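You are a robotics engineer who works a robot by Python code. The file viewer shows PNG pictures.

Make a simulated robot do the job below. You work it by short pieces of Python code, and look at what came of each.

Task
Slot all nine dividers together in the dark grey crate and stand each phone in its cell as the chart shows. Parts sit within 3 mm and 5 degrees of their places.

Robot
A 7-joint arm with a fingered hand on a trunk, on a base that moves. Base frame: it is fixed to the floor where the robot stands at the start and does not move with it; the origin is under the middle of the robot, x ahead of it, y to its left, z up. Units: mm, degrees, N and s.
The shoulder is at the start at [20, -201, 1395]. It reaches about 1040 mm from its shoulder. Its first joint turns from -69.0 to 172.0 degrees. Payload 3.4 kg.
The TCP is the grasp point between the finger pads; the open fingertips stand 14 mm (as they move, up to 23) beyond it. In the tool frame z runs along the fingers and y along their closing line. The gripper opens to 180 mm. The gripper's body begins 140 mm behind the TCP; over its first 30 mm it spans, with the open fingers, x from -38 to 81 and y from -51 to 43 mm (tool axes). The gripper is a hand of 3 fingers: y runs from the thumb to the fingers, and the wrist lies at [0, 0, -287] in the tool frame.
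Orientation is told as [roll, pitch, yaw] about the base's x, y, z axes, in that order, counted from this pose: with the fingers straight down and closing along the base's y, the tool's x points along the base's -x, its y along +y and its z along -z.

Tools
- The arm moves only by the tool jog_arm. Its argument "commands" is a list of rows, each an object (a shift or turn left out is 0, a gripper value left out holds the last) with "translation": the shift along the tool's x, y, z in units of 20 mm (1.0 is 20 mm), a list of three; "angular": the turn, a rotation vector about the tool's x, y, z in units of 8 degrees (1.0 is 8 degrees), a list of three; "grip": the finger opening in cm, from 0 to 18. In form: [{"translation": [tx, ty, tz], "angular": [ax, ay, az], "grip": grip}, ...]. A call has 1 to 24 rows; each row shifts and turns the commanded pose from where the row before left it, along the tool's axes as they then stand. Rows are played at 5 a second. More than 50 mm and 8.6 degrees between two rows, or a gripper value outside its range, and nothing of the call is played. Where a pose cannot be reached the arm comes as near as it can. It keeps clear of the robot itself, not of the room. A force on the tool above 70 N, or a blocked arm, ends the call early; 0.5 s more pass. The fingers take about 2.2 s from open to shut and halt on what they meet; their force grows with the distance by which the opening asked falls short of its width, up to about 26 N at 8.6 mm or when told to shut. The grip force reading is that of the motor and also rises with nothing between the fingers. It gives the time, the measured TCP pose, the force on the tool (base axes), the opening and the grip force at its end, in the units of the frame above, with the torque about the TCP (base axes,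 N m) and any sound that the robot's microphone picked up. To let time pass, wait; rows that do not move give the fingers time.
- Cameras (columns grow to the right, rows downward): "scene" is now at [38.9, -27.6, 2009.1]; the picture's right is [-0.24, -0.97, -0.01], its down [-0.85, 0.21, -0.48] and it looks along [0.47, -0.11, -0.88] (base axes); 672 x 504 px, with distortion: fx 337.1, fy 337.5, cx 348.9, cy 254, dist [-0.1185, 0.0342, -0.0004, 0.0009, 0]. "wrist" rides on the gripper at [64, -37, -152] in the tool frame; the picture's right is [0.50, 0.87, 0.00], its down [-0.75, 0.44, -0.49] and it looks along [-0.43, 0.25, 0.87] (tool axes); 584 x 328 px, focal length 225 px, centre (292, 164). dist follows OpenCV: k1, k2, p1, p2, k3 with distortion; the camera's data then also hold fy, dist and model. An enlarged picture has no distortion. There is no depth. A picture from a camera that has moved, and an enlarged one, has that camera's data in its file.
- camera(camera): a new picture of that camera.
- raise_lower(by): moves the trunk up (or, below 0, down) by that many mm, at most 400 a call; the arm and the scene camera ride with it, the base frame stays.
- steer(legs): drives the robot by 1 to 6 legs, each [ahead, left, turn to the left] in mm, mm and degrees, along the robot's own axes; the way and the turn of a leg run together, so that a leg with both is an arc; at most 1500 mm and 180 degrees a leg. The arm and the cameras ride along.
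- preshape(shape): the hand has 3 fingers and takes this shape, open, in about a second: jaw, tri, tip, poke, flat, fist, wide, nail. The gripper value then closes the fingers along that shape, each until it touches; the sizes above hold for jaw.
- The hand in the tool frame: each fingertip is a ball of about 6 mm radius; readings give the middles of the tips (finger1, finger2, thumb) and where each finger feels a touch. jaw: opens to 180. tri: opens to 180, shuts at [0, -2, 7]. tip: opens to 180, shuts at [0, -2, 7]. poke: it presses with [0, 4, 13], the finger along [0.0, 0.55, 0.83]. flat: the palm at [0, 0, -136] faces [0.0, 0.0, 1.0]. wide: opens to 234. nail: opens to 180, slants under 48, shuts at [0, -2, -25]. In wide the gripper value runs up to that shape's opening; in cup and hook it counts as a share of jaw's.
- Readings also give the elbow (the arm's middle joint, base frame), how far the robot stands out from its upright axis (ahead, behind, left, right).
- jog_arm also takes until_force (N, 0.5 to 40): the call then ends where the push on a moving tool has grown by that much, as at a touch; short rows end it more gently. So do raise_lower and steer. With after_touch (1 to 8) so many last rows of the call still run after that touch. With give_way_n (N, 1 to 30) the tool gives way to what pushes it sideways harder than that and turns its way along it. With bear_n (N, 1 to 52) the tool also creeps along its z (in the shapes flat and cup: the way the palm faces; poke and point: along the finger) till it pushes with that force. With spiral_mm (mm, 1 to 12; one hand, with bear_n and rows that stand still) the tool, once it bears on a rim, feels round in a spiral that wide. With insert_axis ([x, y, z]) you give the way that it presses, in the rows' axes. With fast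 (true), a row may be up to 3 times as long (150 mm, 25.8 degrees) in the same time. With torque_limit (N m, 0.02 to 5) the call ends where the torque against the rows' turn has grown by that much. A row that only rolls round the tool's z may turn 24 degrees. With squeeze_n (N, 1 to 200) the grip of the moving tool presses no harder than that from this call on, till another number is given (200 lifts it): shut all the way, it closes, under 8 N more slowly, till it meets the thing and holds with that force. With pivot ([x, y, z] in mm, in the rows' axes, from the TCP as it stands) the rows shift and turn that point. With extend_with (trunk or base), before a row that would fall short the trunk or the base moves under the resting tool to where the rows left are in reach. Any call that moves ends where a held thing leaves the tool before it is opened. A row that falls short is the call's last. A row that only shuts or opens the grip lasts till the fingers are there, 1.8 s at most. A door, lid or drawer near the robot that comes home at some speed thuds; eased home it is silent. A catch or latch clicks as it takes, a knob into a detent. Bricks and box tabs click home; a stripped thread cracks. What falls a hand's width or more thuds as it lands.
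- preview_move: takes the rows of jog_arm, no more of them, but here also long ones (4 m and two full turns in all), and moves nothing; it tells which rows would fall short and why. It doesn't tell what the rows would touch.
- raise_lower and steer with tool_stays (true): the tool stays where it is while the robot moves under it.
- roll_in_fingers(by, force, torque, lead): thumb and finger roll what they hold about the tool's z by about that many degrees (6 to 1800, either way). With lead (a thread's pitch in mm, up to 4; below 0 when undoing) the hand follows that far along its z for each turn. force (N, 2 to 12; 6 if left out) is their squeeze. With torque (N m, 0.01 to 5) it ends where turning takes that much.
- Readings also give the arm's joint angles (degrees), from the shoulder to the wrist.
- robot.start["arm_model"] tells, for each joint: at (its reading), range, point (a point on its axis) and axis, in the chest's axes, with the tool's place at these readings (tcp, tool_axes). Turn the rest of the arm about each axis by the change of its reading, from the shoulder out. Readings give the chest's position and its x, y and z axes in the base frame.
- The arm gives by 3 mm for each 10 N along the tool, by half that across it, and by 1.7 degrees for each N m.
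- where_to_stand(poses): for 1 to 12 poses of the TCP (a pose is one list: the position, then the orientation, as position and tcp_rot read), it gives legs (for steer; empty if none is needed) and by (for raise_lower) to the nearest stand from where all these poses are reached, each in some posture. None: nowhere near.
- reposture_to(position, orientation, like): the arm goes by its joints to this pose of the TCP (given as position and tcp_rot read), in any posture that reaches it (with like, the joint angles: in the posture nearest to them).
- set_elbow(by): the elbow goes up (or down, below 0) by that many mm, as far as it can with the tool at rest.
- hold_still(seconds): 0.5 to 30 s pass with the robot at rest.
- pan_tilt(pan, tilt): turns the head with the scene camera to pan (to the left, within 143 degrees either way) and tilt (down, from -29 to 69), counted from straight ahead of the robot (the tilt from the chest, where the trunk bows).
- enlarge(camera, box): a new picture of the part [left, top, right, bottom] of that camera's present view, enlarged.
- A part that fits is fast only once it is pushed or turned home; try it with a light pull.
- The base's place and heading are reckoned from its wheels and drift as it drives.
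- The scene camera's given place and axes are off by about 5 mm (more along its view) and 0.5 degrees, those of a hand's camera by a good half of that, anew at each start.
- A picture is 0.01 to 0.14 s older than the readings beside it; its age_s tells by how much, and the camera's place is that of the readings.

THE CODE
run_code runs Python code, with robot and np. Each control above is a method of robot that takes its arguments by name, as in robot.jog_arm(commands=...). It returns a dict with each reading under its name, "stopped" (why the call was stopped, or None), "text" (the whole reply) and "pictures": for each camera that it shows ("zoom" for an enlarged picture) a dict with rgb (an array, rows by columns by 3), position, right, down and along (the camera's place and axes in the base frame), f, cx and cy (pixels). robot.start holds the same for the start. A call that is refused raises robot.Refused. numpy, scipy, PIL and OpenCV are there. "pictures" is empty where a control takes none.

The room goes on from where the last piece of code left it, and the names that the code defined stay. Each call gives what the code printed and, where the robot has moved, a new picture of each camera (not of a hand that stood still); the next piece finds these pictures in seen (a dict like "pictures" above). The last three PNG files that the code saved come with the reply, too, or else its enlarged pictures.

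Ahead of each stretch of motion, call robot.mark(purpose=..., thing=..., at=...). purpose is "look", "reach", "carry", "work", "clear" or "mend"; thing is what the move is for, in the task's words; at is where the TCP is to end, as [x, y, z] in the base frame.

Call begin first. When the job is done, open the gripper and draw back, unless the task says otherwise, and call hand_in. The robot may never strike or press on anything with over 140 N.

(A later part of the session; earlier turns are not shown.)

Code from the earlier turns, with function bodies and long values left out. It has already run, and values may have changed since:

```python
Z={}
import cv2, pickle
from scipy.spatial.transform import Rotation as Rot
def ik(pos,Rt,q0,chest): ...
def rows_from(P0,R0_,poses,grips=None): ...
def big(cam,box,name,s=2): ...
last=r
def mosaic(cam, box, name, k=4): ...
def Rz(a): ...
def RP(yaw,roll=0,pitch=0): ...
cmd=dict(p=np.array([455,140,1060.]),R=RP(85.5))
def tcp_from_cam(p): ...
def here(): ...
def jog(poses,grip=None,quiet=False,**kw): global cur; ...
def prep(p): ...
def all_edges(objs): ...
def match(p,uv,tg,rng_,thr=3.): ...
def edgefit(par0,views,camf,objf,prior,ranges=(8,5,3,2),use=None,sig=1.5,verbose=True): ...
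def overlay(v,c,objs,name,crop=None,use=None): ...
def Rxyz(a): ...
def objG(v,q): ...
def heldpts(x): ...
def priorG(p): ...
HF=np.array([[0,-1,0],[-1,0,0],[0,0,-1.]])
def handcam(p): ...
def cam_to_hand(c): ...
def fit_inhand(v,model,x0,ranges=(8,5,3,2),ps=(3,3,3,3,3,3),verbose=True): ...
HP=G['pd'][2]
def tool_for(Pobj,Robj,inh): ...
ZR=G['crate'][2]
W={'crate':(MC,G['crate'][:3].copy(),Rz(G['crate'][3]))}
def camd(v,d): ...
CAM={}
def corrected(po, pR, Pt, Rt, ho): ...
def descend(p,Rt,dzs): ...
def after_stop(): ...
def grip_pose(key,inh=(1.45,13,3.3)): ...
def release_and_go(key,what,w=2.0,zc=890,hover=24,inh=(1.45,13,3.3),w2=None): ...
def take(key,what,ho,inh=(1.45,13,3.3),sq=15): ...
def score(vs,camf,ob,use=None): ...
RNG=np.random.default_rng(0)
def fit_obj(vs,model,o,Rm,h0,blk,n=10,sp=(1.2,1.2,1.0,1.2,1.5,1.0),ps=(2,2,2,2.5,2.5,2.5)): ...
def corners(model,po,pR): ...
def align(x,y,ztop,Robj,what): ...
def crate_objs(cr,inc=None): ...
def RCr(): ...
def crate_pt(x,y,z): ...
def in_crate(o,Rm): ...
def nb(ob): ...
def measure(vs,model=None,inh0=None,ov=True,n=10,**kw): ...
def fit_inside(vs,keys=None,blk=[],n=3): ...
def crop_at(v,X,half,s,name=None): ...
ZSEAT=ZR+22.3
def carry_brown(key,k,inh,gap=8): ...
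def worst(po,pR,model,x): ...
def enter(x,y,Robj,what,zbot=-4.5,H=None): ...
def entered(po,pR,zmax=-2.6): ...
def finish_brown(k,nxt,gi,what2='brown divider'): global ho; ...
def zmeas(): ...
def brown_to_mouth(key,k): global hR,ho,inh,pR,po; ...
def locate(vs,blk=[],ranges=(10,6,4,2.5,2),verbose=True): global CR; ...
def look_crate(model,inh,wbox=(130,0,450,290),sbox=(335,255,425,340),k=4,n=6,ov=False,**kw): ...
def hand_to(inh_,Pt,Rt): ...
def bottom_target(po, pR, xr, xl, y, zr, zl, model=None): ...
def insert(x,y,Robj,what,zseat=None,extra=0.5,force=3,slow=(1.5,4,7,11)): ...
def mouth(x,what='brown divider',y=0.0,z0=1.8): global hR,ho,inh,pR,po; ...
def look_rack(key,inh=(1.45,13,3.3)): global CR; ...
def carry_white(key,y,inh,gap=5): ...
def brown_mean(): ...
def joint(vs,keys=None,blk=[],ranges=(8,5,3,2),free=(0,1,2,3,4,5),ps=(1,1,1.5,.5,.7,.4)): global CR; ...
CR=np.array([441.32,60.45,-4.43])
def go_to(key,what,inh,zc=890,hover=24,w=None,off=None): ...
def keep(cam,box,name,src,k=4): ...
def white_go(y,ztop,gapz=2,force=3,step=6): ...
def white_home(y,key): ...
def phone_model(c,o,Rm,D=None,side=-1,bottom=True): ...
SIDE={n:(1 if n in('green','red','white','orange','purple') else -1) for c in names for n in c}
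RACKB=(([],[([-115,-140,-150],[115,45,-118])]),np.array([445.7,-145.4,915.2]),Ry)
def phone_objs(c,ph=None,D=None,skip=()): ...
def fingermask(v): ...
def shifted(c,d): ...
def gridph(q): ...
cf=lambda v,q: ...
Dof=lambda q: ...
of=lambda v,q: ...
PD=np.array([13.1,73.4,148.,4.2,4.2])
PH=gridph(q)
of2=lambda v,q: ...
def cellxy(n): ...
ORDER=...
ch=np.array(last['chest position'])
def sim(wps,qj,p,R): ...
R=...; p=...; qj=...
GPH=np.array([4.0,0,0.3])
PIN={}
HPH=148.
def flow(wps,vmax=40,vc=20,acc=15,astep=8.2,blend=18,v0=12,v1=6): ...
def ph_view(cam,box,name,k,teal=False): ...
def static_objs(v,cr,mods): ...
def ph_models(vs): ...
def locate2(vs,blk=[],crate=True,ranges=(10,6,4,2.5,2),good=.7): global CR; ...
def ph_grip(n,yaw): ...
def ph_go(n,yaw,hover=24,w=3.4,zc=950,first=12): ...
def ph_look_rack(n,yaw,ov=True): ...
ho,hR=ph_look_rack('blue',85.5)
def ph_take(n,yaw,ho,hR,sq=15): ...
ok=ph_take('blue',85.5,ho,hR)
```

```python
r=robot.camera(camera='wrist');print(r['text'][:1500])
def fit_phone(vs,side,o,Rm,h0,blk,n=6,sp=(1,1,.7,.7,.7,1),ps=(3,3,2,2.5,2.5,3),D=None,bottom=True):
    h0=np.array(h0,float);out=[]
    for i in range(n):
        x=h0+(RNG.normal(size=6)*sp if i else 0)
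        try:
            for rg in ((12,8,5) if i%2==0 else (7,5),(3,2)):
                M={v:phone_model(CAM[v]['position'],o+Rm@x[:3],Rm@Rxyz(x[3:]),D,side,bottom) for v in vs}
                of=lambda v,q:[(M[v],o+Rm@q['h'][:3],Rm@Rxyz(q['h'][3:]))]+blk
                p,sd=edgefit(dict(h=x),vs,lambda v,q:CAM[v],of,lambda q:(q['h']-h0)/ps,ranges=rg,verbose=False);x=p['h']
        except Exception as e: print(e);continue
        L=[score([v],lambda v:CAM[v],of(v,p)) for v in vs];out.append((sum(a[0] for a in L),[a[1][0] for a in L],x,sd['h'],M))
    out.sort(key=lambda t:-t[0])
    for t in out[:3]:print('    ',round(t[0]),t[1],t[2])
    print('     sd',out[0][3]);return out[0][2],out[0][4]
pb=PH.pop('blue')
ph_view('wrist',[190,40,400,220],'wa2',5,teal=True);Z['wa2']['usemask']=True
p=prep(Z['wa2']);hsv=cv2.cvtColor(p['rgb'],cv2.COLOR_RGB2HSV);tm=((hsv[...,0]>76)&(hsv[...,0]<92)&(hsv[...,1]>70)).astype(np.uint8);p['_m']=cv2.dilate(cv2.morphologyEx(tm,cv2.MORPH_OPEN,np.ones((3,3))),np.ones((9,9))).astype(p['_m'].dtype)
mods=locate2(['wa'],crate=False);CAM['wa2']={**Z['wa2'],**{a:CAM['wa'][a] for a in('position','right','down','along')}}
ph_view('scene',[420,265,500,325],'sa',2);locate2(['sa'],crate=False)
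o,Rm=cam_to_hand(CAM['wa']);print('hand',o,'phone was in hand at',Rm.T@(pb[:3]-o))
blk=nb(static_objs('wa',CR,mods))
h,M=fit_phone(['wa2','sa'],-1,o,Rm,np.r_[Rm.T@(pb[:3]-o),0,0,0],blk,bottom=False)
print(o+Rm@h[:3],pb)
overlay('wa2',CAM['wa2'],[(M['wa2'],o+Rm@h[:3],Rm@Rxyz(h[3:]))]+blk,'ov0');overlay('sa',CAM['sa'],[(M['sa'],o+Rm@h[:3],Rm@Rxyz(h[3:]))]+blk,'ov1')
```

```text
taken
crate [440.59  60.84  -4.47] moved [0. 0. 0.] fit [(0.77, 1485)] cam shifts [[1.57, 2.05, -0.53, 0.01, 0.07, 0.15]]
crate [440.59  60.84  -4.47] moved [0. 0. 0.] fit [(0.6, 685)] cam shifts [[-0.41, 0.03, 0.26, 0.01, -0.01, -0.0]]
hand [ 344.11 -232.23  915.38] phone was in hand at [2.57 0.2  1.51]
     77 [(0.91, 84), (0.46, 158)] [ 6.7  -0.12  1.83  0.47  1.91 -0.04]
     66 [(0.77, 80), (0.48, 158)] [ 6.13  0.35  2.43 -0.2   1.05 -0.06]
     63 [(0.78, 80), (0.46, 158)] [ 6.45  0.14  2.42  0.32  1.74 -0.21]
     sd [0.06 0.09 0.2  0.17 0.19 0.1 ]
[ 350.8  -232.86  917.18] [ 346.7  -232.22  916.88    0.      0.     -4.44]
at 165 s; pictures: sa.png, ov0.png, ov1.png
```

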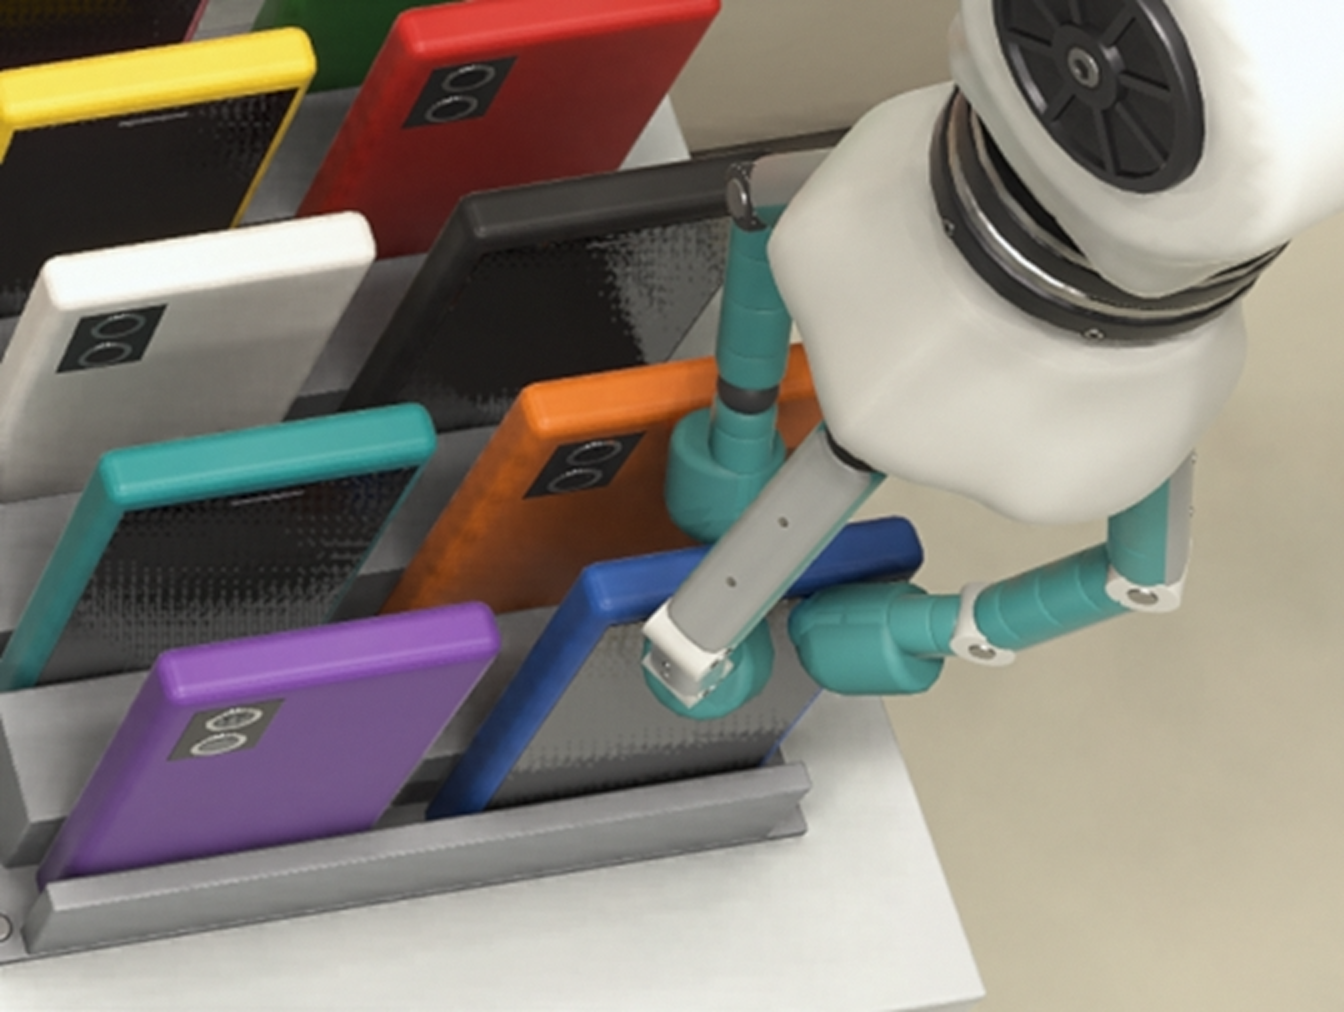

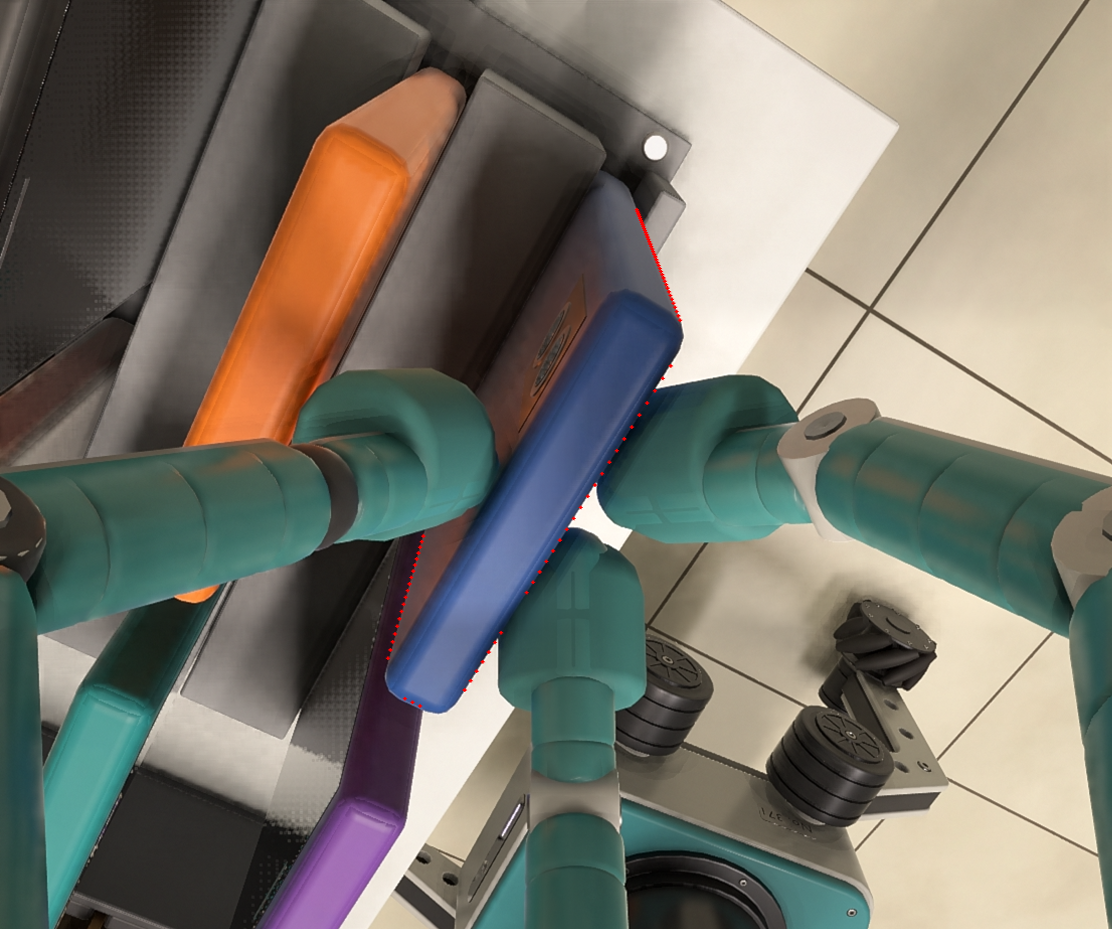

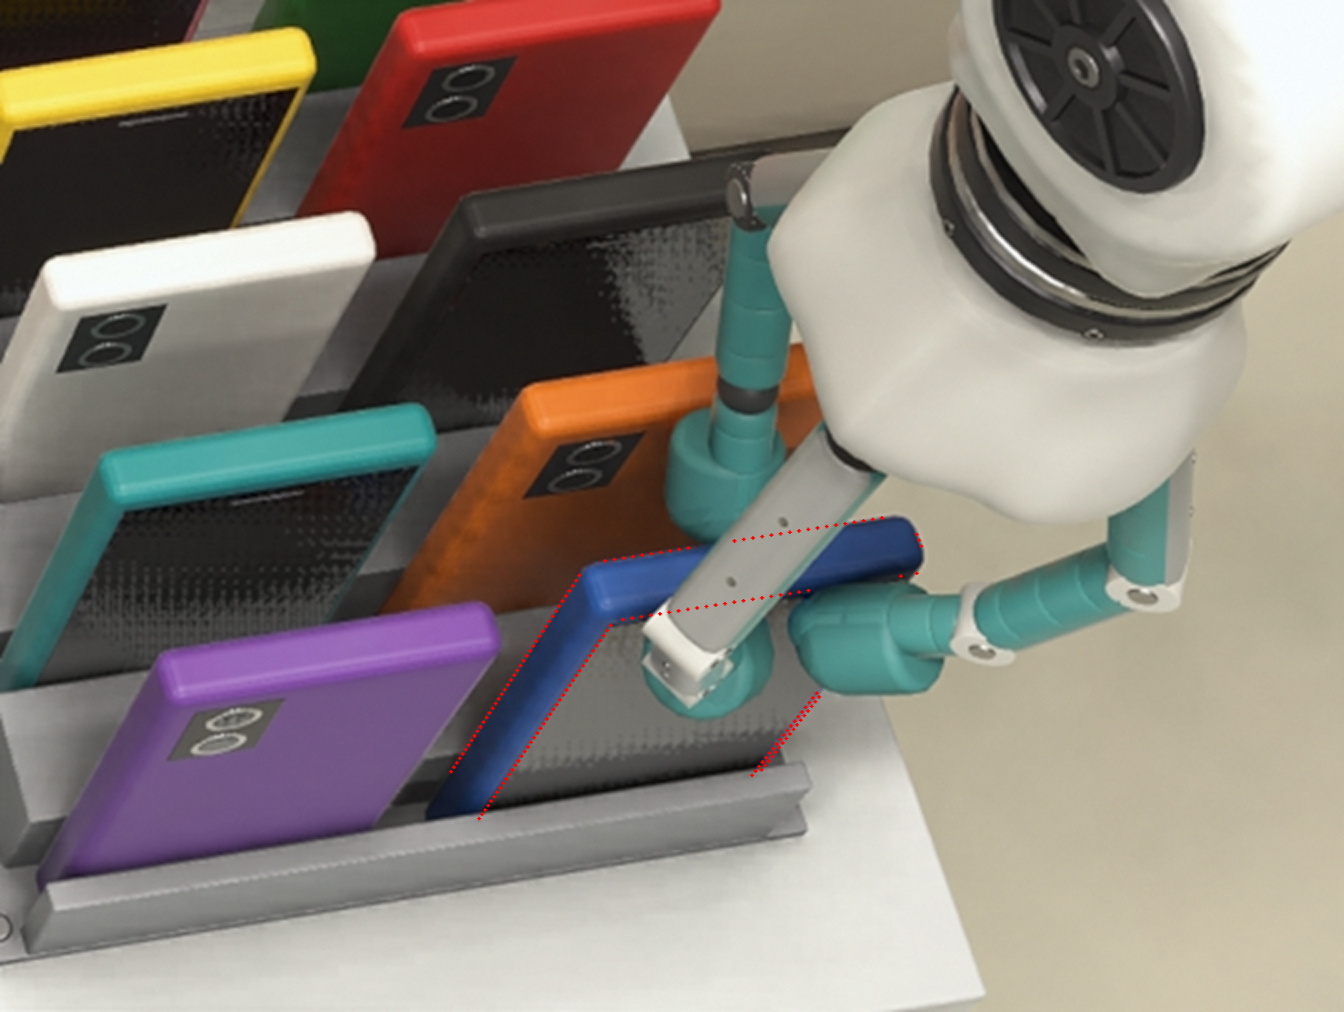

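```python
r=robot.hold_still(seconds=0.5);print(r['text'])
```

```text
time_s: 165.7
position: [343.3, -235.1, 914.6]
tcp_rot: [0.2, 0.2, 85.4]
contact_force: [-0.1, -0.1, 0.4]
mean force: [0.06, 0.27, 0.08]
wrist_torque: [0.03, 0.04, -0.04]
width: 14.2
finger_force: 15.1
shape: jaw
fingertips: [[4.8, 5.1, 4.3], [-1.9, 3.8, 7.0], [-0.1, -16.7, 6.0]]
touch: [-, [-0.4, 2.6, 5.9], [0.4, -12.1, 6.1]]
joint angles: [44.3, 90.3, -73.8, 100.7, -96.4, 61.2, 16.9]
elbow: [49.1, -325.3, 1382.5]
trunk travel left (down, up): [-501.0, 42.0]
robot x, y, heading: [2.4, 258.3, 0.1]
stands out: [414.0, 282.0, 271.0, 655.0]
chest position: [1.5, 252.6, 1394.9]
chest axes: [[1.0, 0.0036, -0.0026], [-0.0035, 1.0, 0.0065], [0.0026, -0.0065, 1.0]]
head pan, tilt: [-13.6, 61.3]
at 166 s; pictures: scene, wrist
```

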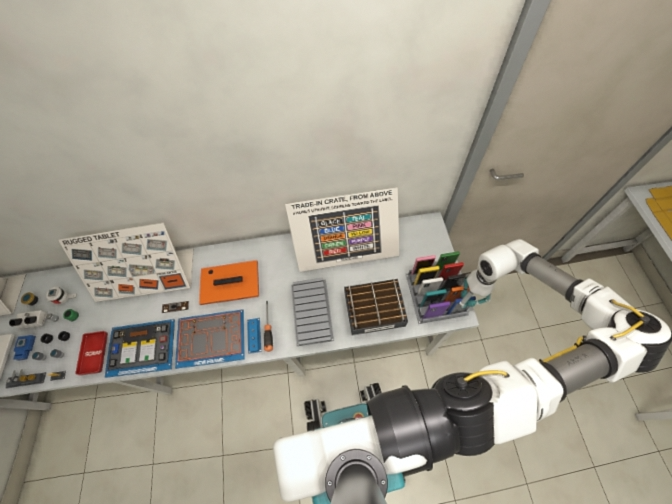

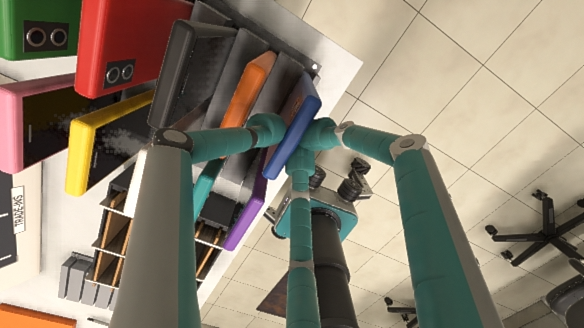

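```python
last=r
p0,R0c=cmd['p'].copy(),cmd['R']
robot.mark(purpose='carry',thing='blue phone',at=crate_pt(*cellxy('blue'),917.5).round(1).tolist())
r=jog([(p0+[0,0,d],R0c) for d in (4,12,24,38,50)])
def ph_views(n,wbox=(150,10,450,260),sbox=(335,240,425,340),k=4):
    ph_view('wrist',wbox,'wb',k,teal=True)
    if n!='teal':
        p=prep(Z['wb']);hsv=cv2.cvtColor(p['rgb'],cv2.COLOR_RGB2HSV);tm=((hsv[...,0]>76)&(hsv[...,0]<92)&(hsv[...,1]>70)&(hsv[...,2]>20)).astype(np.uint8)
        tm=cv2.dilate(cv2.morphologyEx(tm,cv2.MORPH_OPEN,np.ones((3,3))),np.ones((9,9)))
        yy,xx=np.mgrid[:tm.shape[0],:tm.shape[1]];u=(xx-p['cx'])/p['f']*224.6+291.5;vv=(yy-p['cy'])/p['f']*224.6+163.5
        core=(u>245)&(u<335)&(vv<195)
        p['_m']=np.where(core,tm,np.maximum(tm,p['_m'])).astype(p['_m'].dtype)
    ph_view('scene',sbox,'sb',2,teal=(n=='teal'))
def ph_measure(n,side,h0,crate=True,nfit=5,ov=True,**kw):
    ph_views(n,**kw);vs=['wb','sb'];h=np.array(h0,float)
    o,Rm=cam_to_hand(camd('wb',np.zeros(6)))
    blk=[(([],[(np.array([-8.5,-39,-150]),np.array([8.5,39,1.5]))]),o+Rm@h[:3],Rm@Rxyz(h[3:]))]
    mods=locate2(vs,blk,crate=crate);o,Rm=cam_to_hand(CAM['wb']);st=nb(static_objs('wb',CR,mods))
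    h,M=fit_phone(vs,side,o,Rm,h,st,n=nfit);po,pR=o+Rm@h[:3],Rm@Rxyz(h[3:])
    print('hand-cmd',o-cmd['p'],'top in crate',*in_crate(po,pR),'bottom',in_crate(po+pR@[0,0,-HPH],pR)[0],'cell',cellxy(n))
    if ov:
        for i,v in enumerate(vs):overlay(v,CAM[v],[(M[v],po,pR)]+static_objs(v,CR,mods),'ov%d'%i)
    return h,po,pR,o,Rm
inh,po,pR,ho,hR=ph_measure('blue',-1,[6.2,0,1.8,0,1.5,0],crate=False,sbox=(420,255,510,330))
print(last['text'])
```

```text
{'time_s': 167.5, 'position': [344.3, -235.4, 964.2], 'tcp_rot': [0.2, 0.2, 85.5], 'contact_force': [-0.5, -0.2, -1.6], 'wrist_torque': [0.01, 0.04, 0.04], 'width': 13.6, 'finger_force': 15.5, 'fingertips': [[4.7, 3.9, 4.8], [-1.9, 3.8, 7.0], [-0.1, -16.7, 6.0]], 'stopped': None}
  >> ['touch: [-, [-0.6, 1.7, 5.9], [-0.5, -12.9, 5.3]]', "joints allow a turn about the tool's z of: [150.0, -180.0]"]
  cmd [ 343.8  -233.17  965.45] [-0.04  0.29 85.75]  camTCP [ 344.36 -235.63  966.03] [ 0.18  0.26 85.45]
crate [440.59  60.84  -4.47] moved [0. 0. 0.] fit [(0.76, 1164), (0.68, 949)] cam shifts [[0.29, 2.26, -1.06, 0.1, 0.04, 0.08], [-0.19, -0.11, -0.3, 0.0, -0.0, 0.01]]
     129 [(0.78, 116), (0.65, 209)] [ 6.83 -1.57 -0.64  0.47  1.27  1.65]
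     119 [(0.93, 101), (0.56, 210)] [ 5.74 -0.76  2.21  0.07  0.72  1.59]
     119 [(0.93, 100), (0.56, 210)] [ 5.74 -0.76  2.22  0.06  0.72  1.59]
     sd [0.09 0.12 0.25 0.08 0.05 0.09]
hand-cmd [ 0.65  0.04 -0.35] top in crate [ -66.12 -302.14  138.12] [0.31 1.51 1.64] bottom [ -70.03 -301.44   -9.83] cell [26.7 42.7]
time_s: 167.5
position: [344.3, -235.4, 964.2]
tcp_rot: [0.2, 0.2, 85.5]
contact_force: [-0.5, -0.2, -1.6]
wrist_torque: [0.01, 0.04, 0.04]
width: 13.6
finger_force: 15.5
shape: jaw
fingertips: [[4.7, 3.9, 4.8], [-1.9, 3.8, 7.0], [-0.1, -16.7, 6.0]]
touch: [-, [-0.6, 1.7, 5.9], [-0.5, -12.9, 5.3]]
joint angles: [46.4, 93.9, -70.2, 104.2, -93.9, 66.6, 16.5]
elbow: [33.9, -325.2, 1400.6]
joints allow a turn about the tool's z of: [150.0, -180.0]
trunk travel left (down, up): [-501.0, 42.0]
robot x, y, heading: [2.4, 258.3, 0.1]
stands out: [414.0, 282.0, 271.0, 657.0]
chest position: [1.5, 252.4, 1394.9]
chest axes: [[1.0, 0.0036, -0.0025], [-0.0036, 1.0, 0.0066], [0.0025, -0.0066, 1.0]]
head pan, tilt: [-13.6, 61.3]
at 168 s; pictures: scene, wrist, sb.png, ov0.png, ov1.png
```

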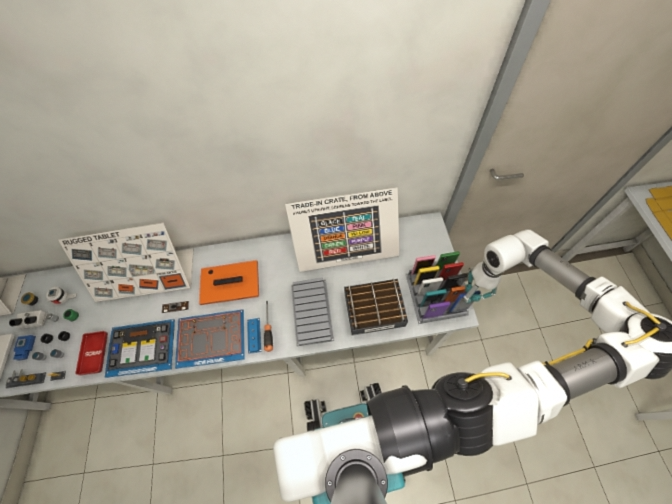

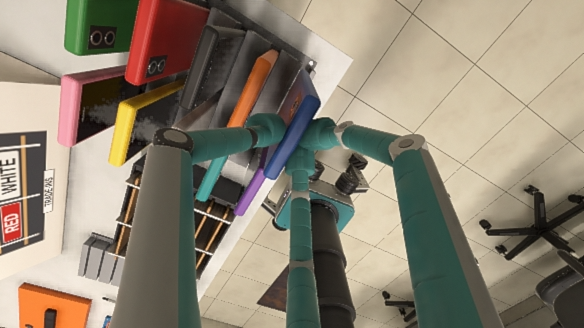

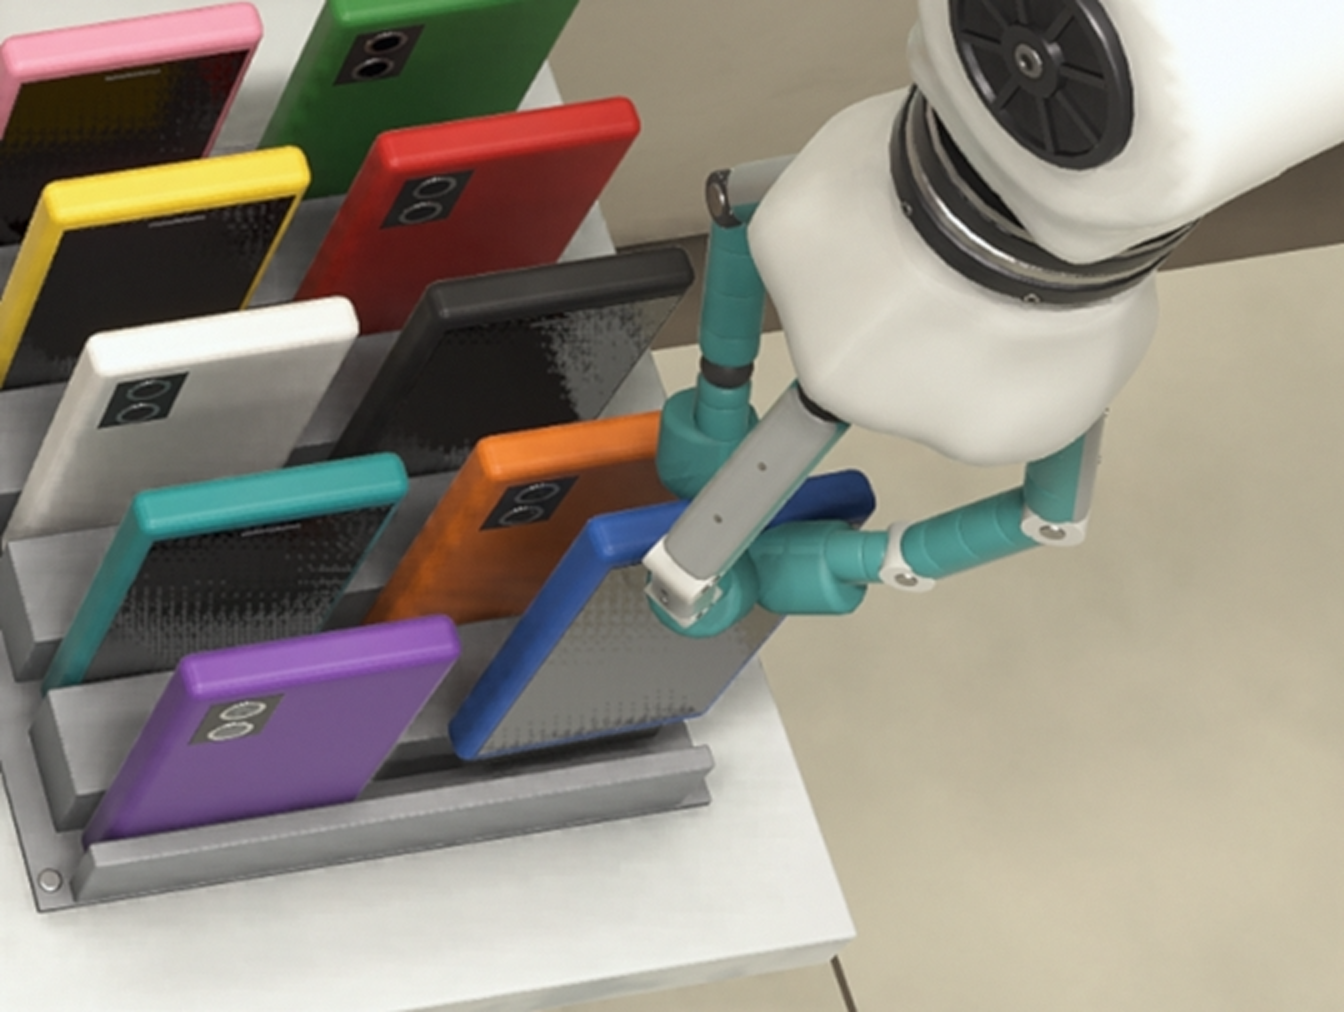

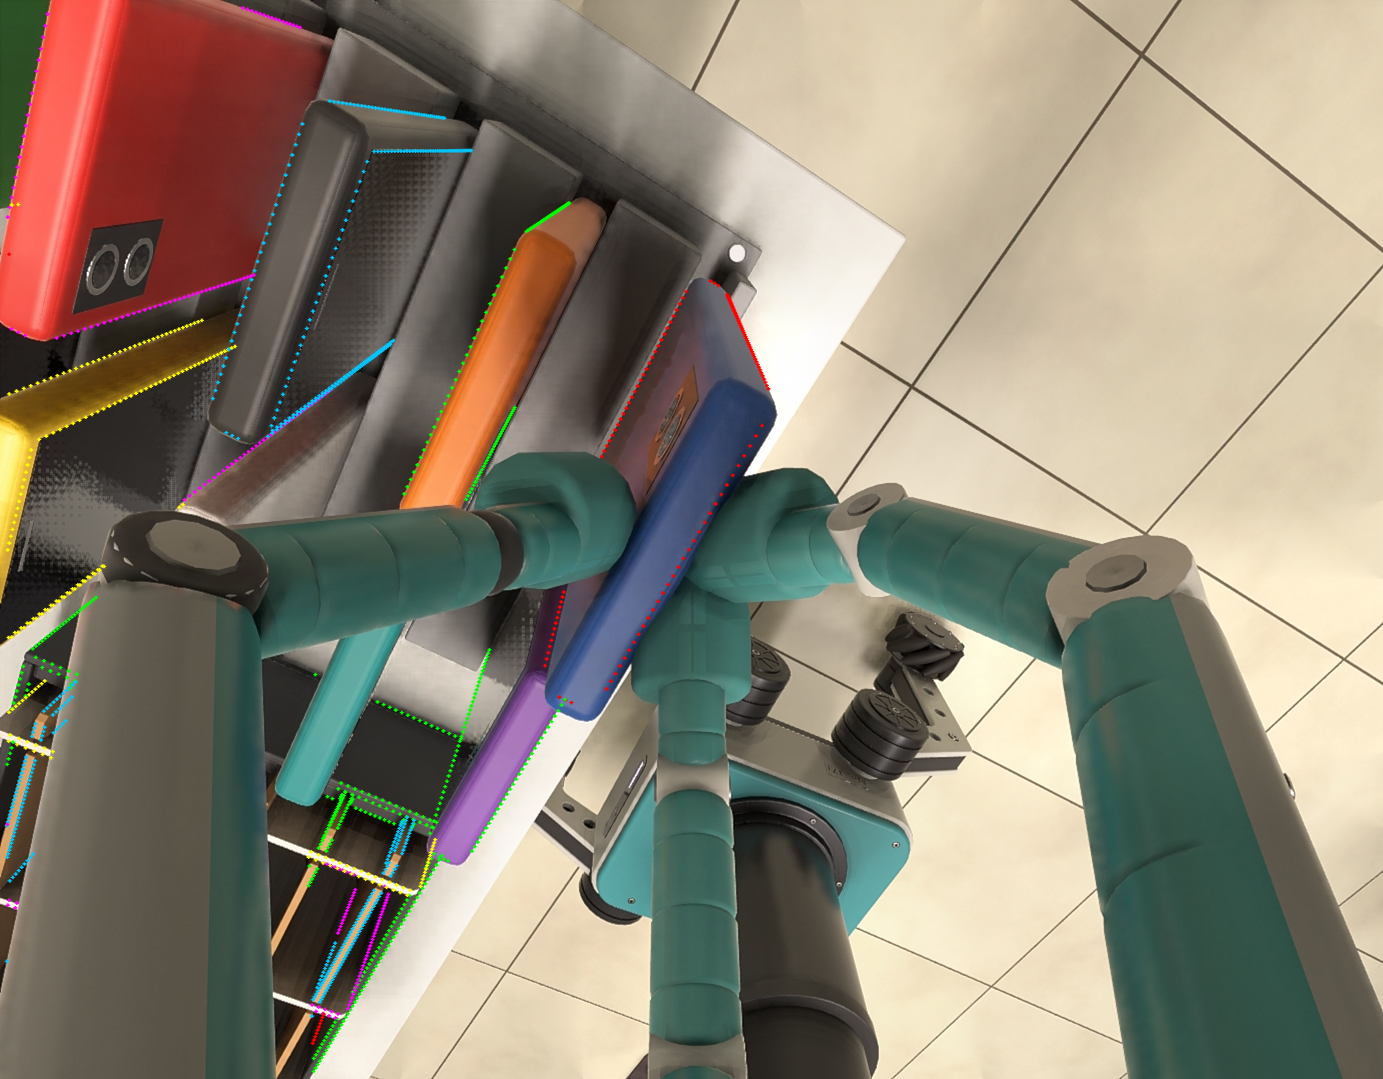

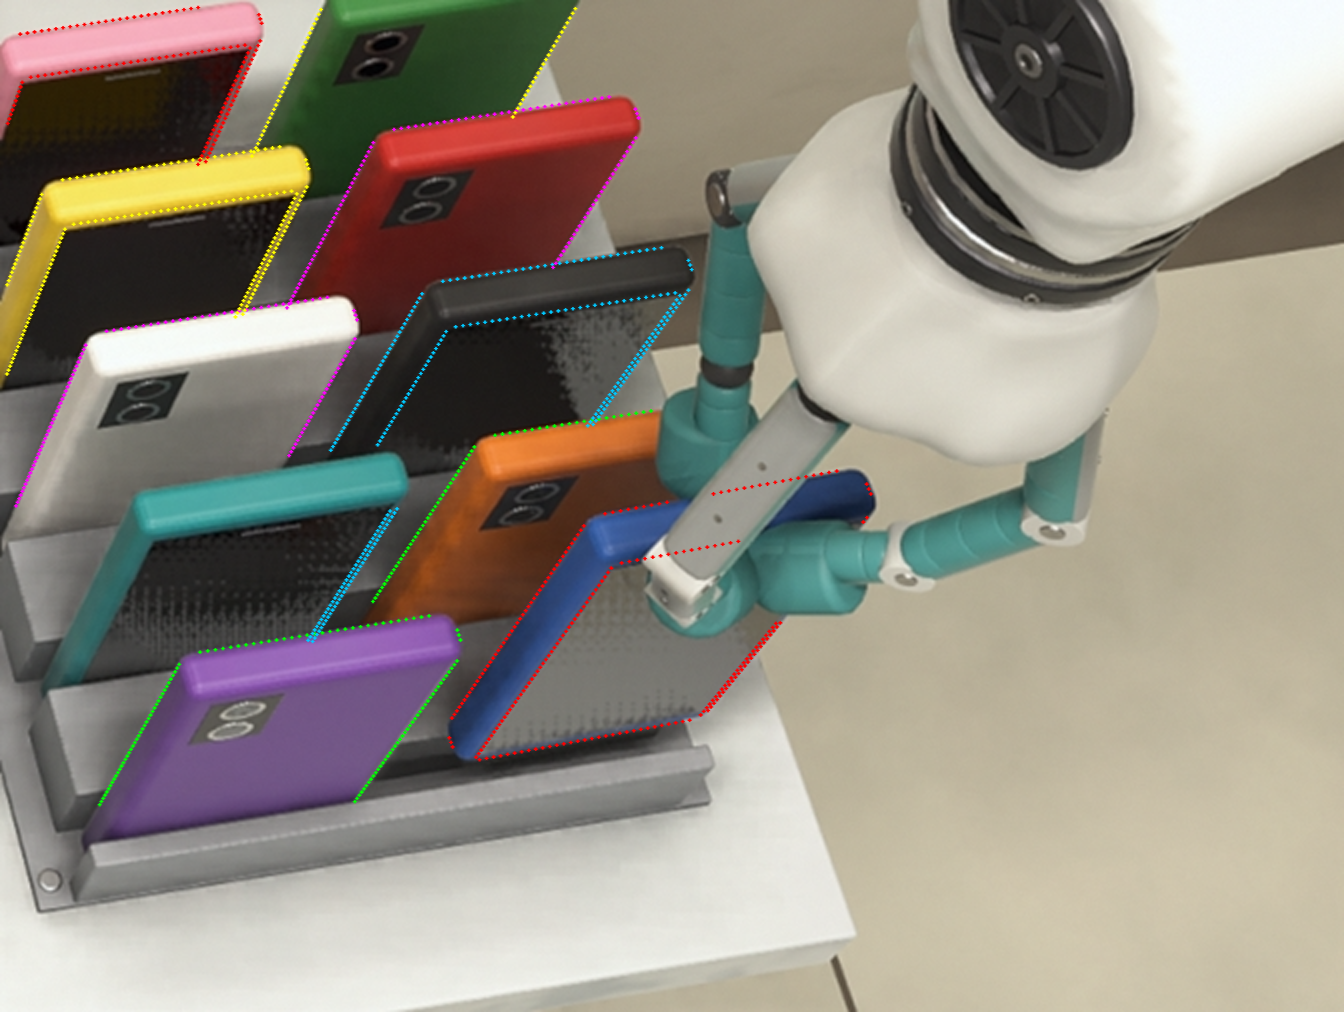

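```python
vs=['wb','sb'];o,Rm=ho,hR;st=nb(static_objs('wb',CR,ph_models(vs)))
res=[]
for H0 in (146,149,152,155):
    h0=np.array([5.8,-.8,1.8,.2,.8,1.6])
    def of(v,q):
        P,Rr=o+Rm@q['h'][:3],Rm@Rxyz(q['h'][3:])
        return [(phone_model(CAM[v]['position'],o+Rm@h0[:3],Rm@Rxyz(h0[3:]),np.r_[PD[:2],q['H'][0],PD[3:]],-1,True),P,Rr)]+st
    q3,sd=edgefit(dict(h=h0,H=np.array([float(H0)])),vs,lambda v,q:CAM[v],of,lambda q:np.r_[(q['h']-h0)/3,(q['H']-149)/6],ranges=(7,5,3,2),verbose=False)
    print(q3,sd['H'],[score([v],lambda v:CAM[v],of(v,q3))[1] for v in vs])
for i,v in enumerate(vs):overlay(v,CAM[v],of(v,q3),'ov%d'%i)
```

```text
{'h': array([ 5.77, -0.75,  2.5 ,  0.13,  0.82,  1.56]), 'H': array([151.44])} [0.47] [[(0.93, 101)], [(0.65, 214)]]
{'h': array([ 5.78, -0.75,  2.51,  0.13,  0.82,  1.56]), 'H': array([151.48])} [0.46] [[(0.93, 101)], [(0.65, 214)]]
{'h': array([ 5.77, -0.75,  2.5 ,  0.13,  0.82,  1.56]), 'H': array([151.44])} [0.47] [[(0.93, 101)], [(0.65, 214)]]
{'h': array([ 5.77, -0.75,  2.49,  0.13,  0.82,  1.56]), 'H': array([151.45])} [0.46] [[(0.93, 101)], [(0.65, 214)]]
at 168 s; pictures: ov0.png, ov1.png
```

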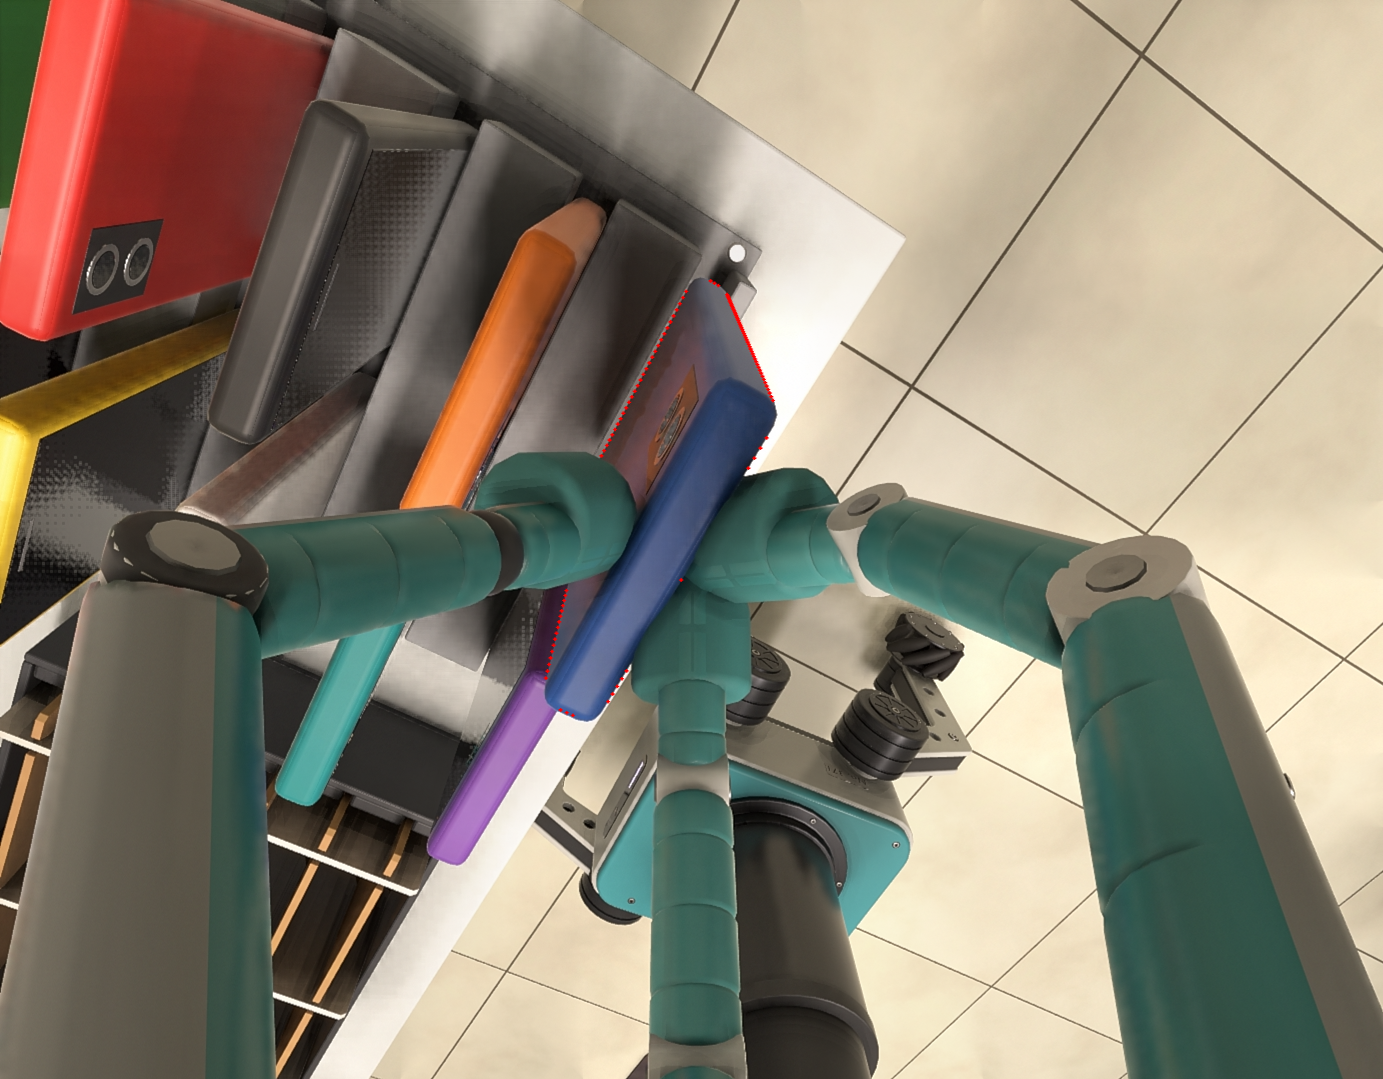

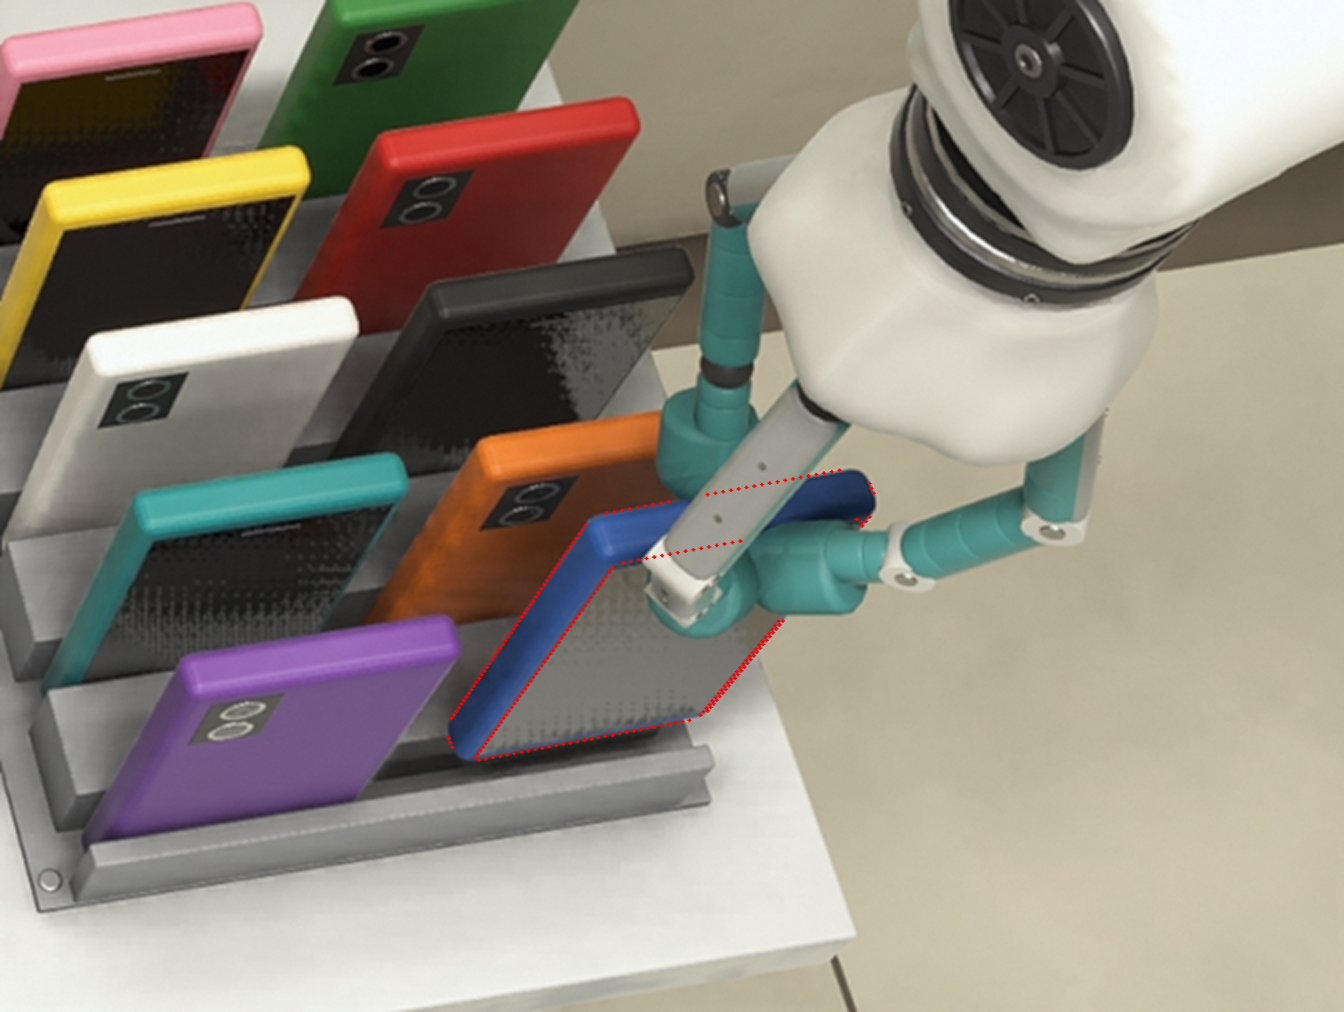

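```python
HPH=150.8;PD[2]=HPH;inh=q3['h'].copy()
RACKB=(([],[([-115,-140,-150],[115,45,-124])]),np.array([445.7,-145.4,915.2]),Rz(-4.5))
def ph_target(n,yaw,ztop): return crate_pt(*cellxy(n),ztop),RCr()@Rz(0 if yaw<180 else 180)
def ph_carry(n,yp,yc,inh,zc=1092,start=True,gap=9):
    PH.pop(n,None)
    Pt,Rt_=ph_target(n,yc,ZSEAT+gap+HPH);pt,Rt=tool_for(Pt,Rt_,np.array(inh,float));pt=pt-[0,.5,0]
    p0,Rc0=cmd['p'].copy(),cmd['R']
    robot.mark(purpose='carry',thing=n+' phone',at=pt.round(1).tolist())
    ps=[]
    if start: ps=[(p0+[0,0,d],Rc0) for d in (4,12,24)];cmd['p']=ps[-1][0]
    a,b=np.r_[p0[:2],zc],np.r_[pt[:2],zc]
    wps=[(a,Rc0,17)]+([((a+b)/2,RP((yp+yc)/2),40)] if abs(yp-yc)>90 else [])+[(b,Rt,14),(pt,Rt)]
    ps+=flow(wps,vmax=36,acc=11,blend=14,v0=14 if start else 6,v1=5);cmd['p']=p0
    t=robot.preview_move(commands=rows_from(cmd['p'],cmd['R'],ps[:24]))['text'].split('\n')[0];print(len(ps),t)
    return ps
ps=ph_carry('blue',85.5,85.5,inh,start=False)
print(np.array([p for p,_ in ps]).round().tolist())
r=jog(ps)
inh,po,pR,ho,hR=ph_measure('blue',-1,inh,sbox=(335,235,425,335))
```

```text
21 every row is in reach
[[344.0, -233.0, 976.0], [344.0, -233.0, 997.0], [344.0, -233.0, 1029.0], [344.0, -233.0, 1062.0], [344.0, -232.0, 1085.0], [349.0, -220.0, 1092.0], [358.0, -193.0, 1092.0], [370.0, -160.0, 1092.0], [382.0, -127.0, 1092.0], [394.0, -94.0, 1092.0], [406.0, -62.0, 1092.0], [417.0, -29.0, 1092.0], [429.0, 4.0, 1092.0], [441.0, 36.0, 1092.0], [453.0, 68.0, 1092.0], [461.0, 92.0, 1092.0], [464.0, 101.0, 1086.0], [465.0, 102.0, 1064.0], [465.0, 102.0, 1036.0], [465.0, 102.0, 1016.0], [465.0, 102.0, 1006.0]]
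{'time_s': 172.4, 'position': [464.6, 101.7, 1006.3], 'tcp_rot': [-0.9, 0.0, 84.0], 'contact_force': [0.0, -0.1, -2.6], 'wrist_torque': [0.01, 0.0, 0.01], 'width': 12.9, 'finger_force': 15.4, 'fingertips': [[4.7, 3.9, 4.8], [-2.4, 3.9, 6.1], [0.0, -17.2, 6.7]], 'stopped': None}
  >> ['touch: [-, -, [0.4, -13.9, 6.9]]', "joints allow a turn about the tool's z of: [120.0, -230.0]"]
  cmd [ 464.91  102.17 1005.84] [-0.82  0.1  83.97]  camTCP [ 463.38  100.76 1006.92] [-0.87  0.12 83.98]
crate [440.69  60.26  -4.46] moved [ 0.1  -0.57  0.01] fit [(0.87, 1620), (0.79, 3041)] cam shifts [[0.02, 0.27, -0.92, 0.13, -0.01, -0.05], [-0.01, -0.45, -0.66, 0.0, 0.01, 0.02]]
     156 [(0.87, 103), (0.81, 190)] [ 6.6  -0.92  3.06  0.17  1.49  1.32]
     155 [(0.86, 103), (0.81, 190)] [ 6.6  -0.92  3.05  0.17  1.49  1.32]
     155 [(0.86, 103), (0.81, 190)] [ 6.6  -0.93  3.05  0.17  1.49  1.32]
     sd [0.09 0.11 0.21 0.07 0.05 0.11]
hand-cmd [-1.43 -0.77  0.3 ] top in crate [ 26.05  41.67 182.98] [ 0.16  0.62 -0.28] bottom [24.41 42.1  32.19] cell [26.7 42.7]
at 172 s; pictures: scene, wrist, sb.png, ov0.png, ov1.png
```

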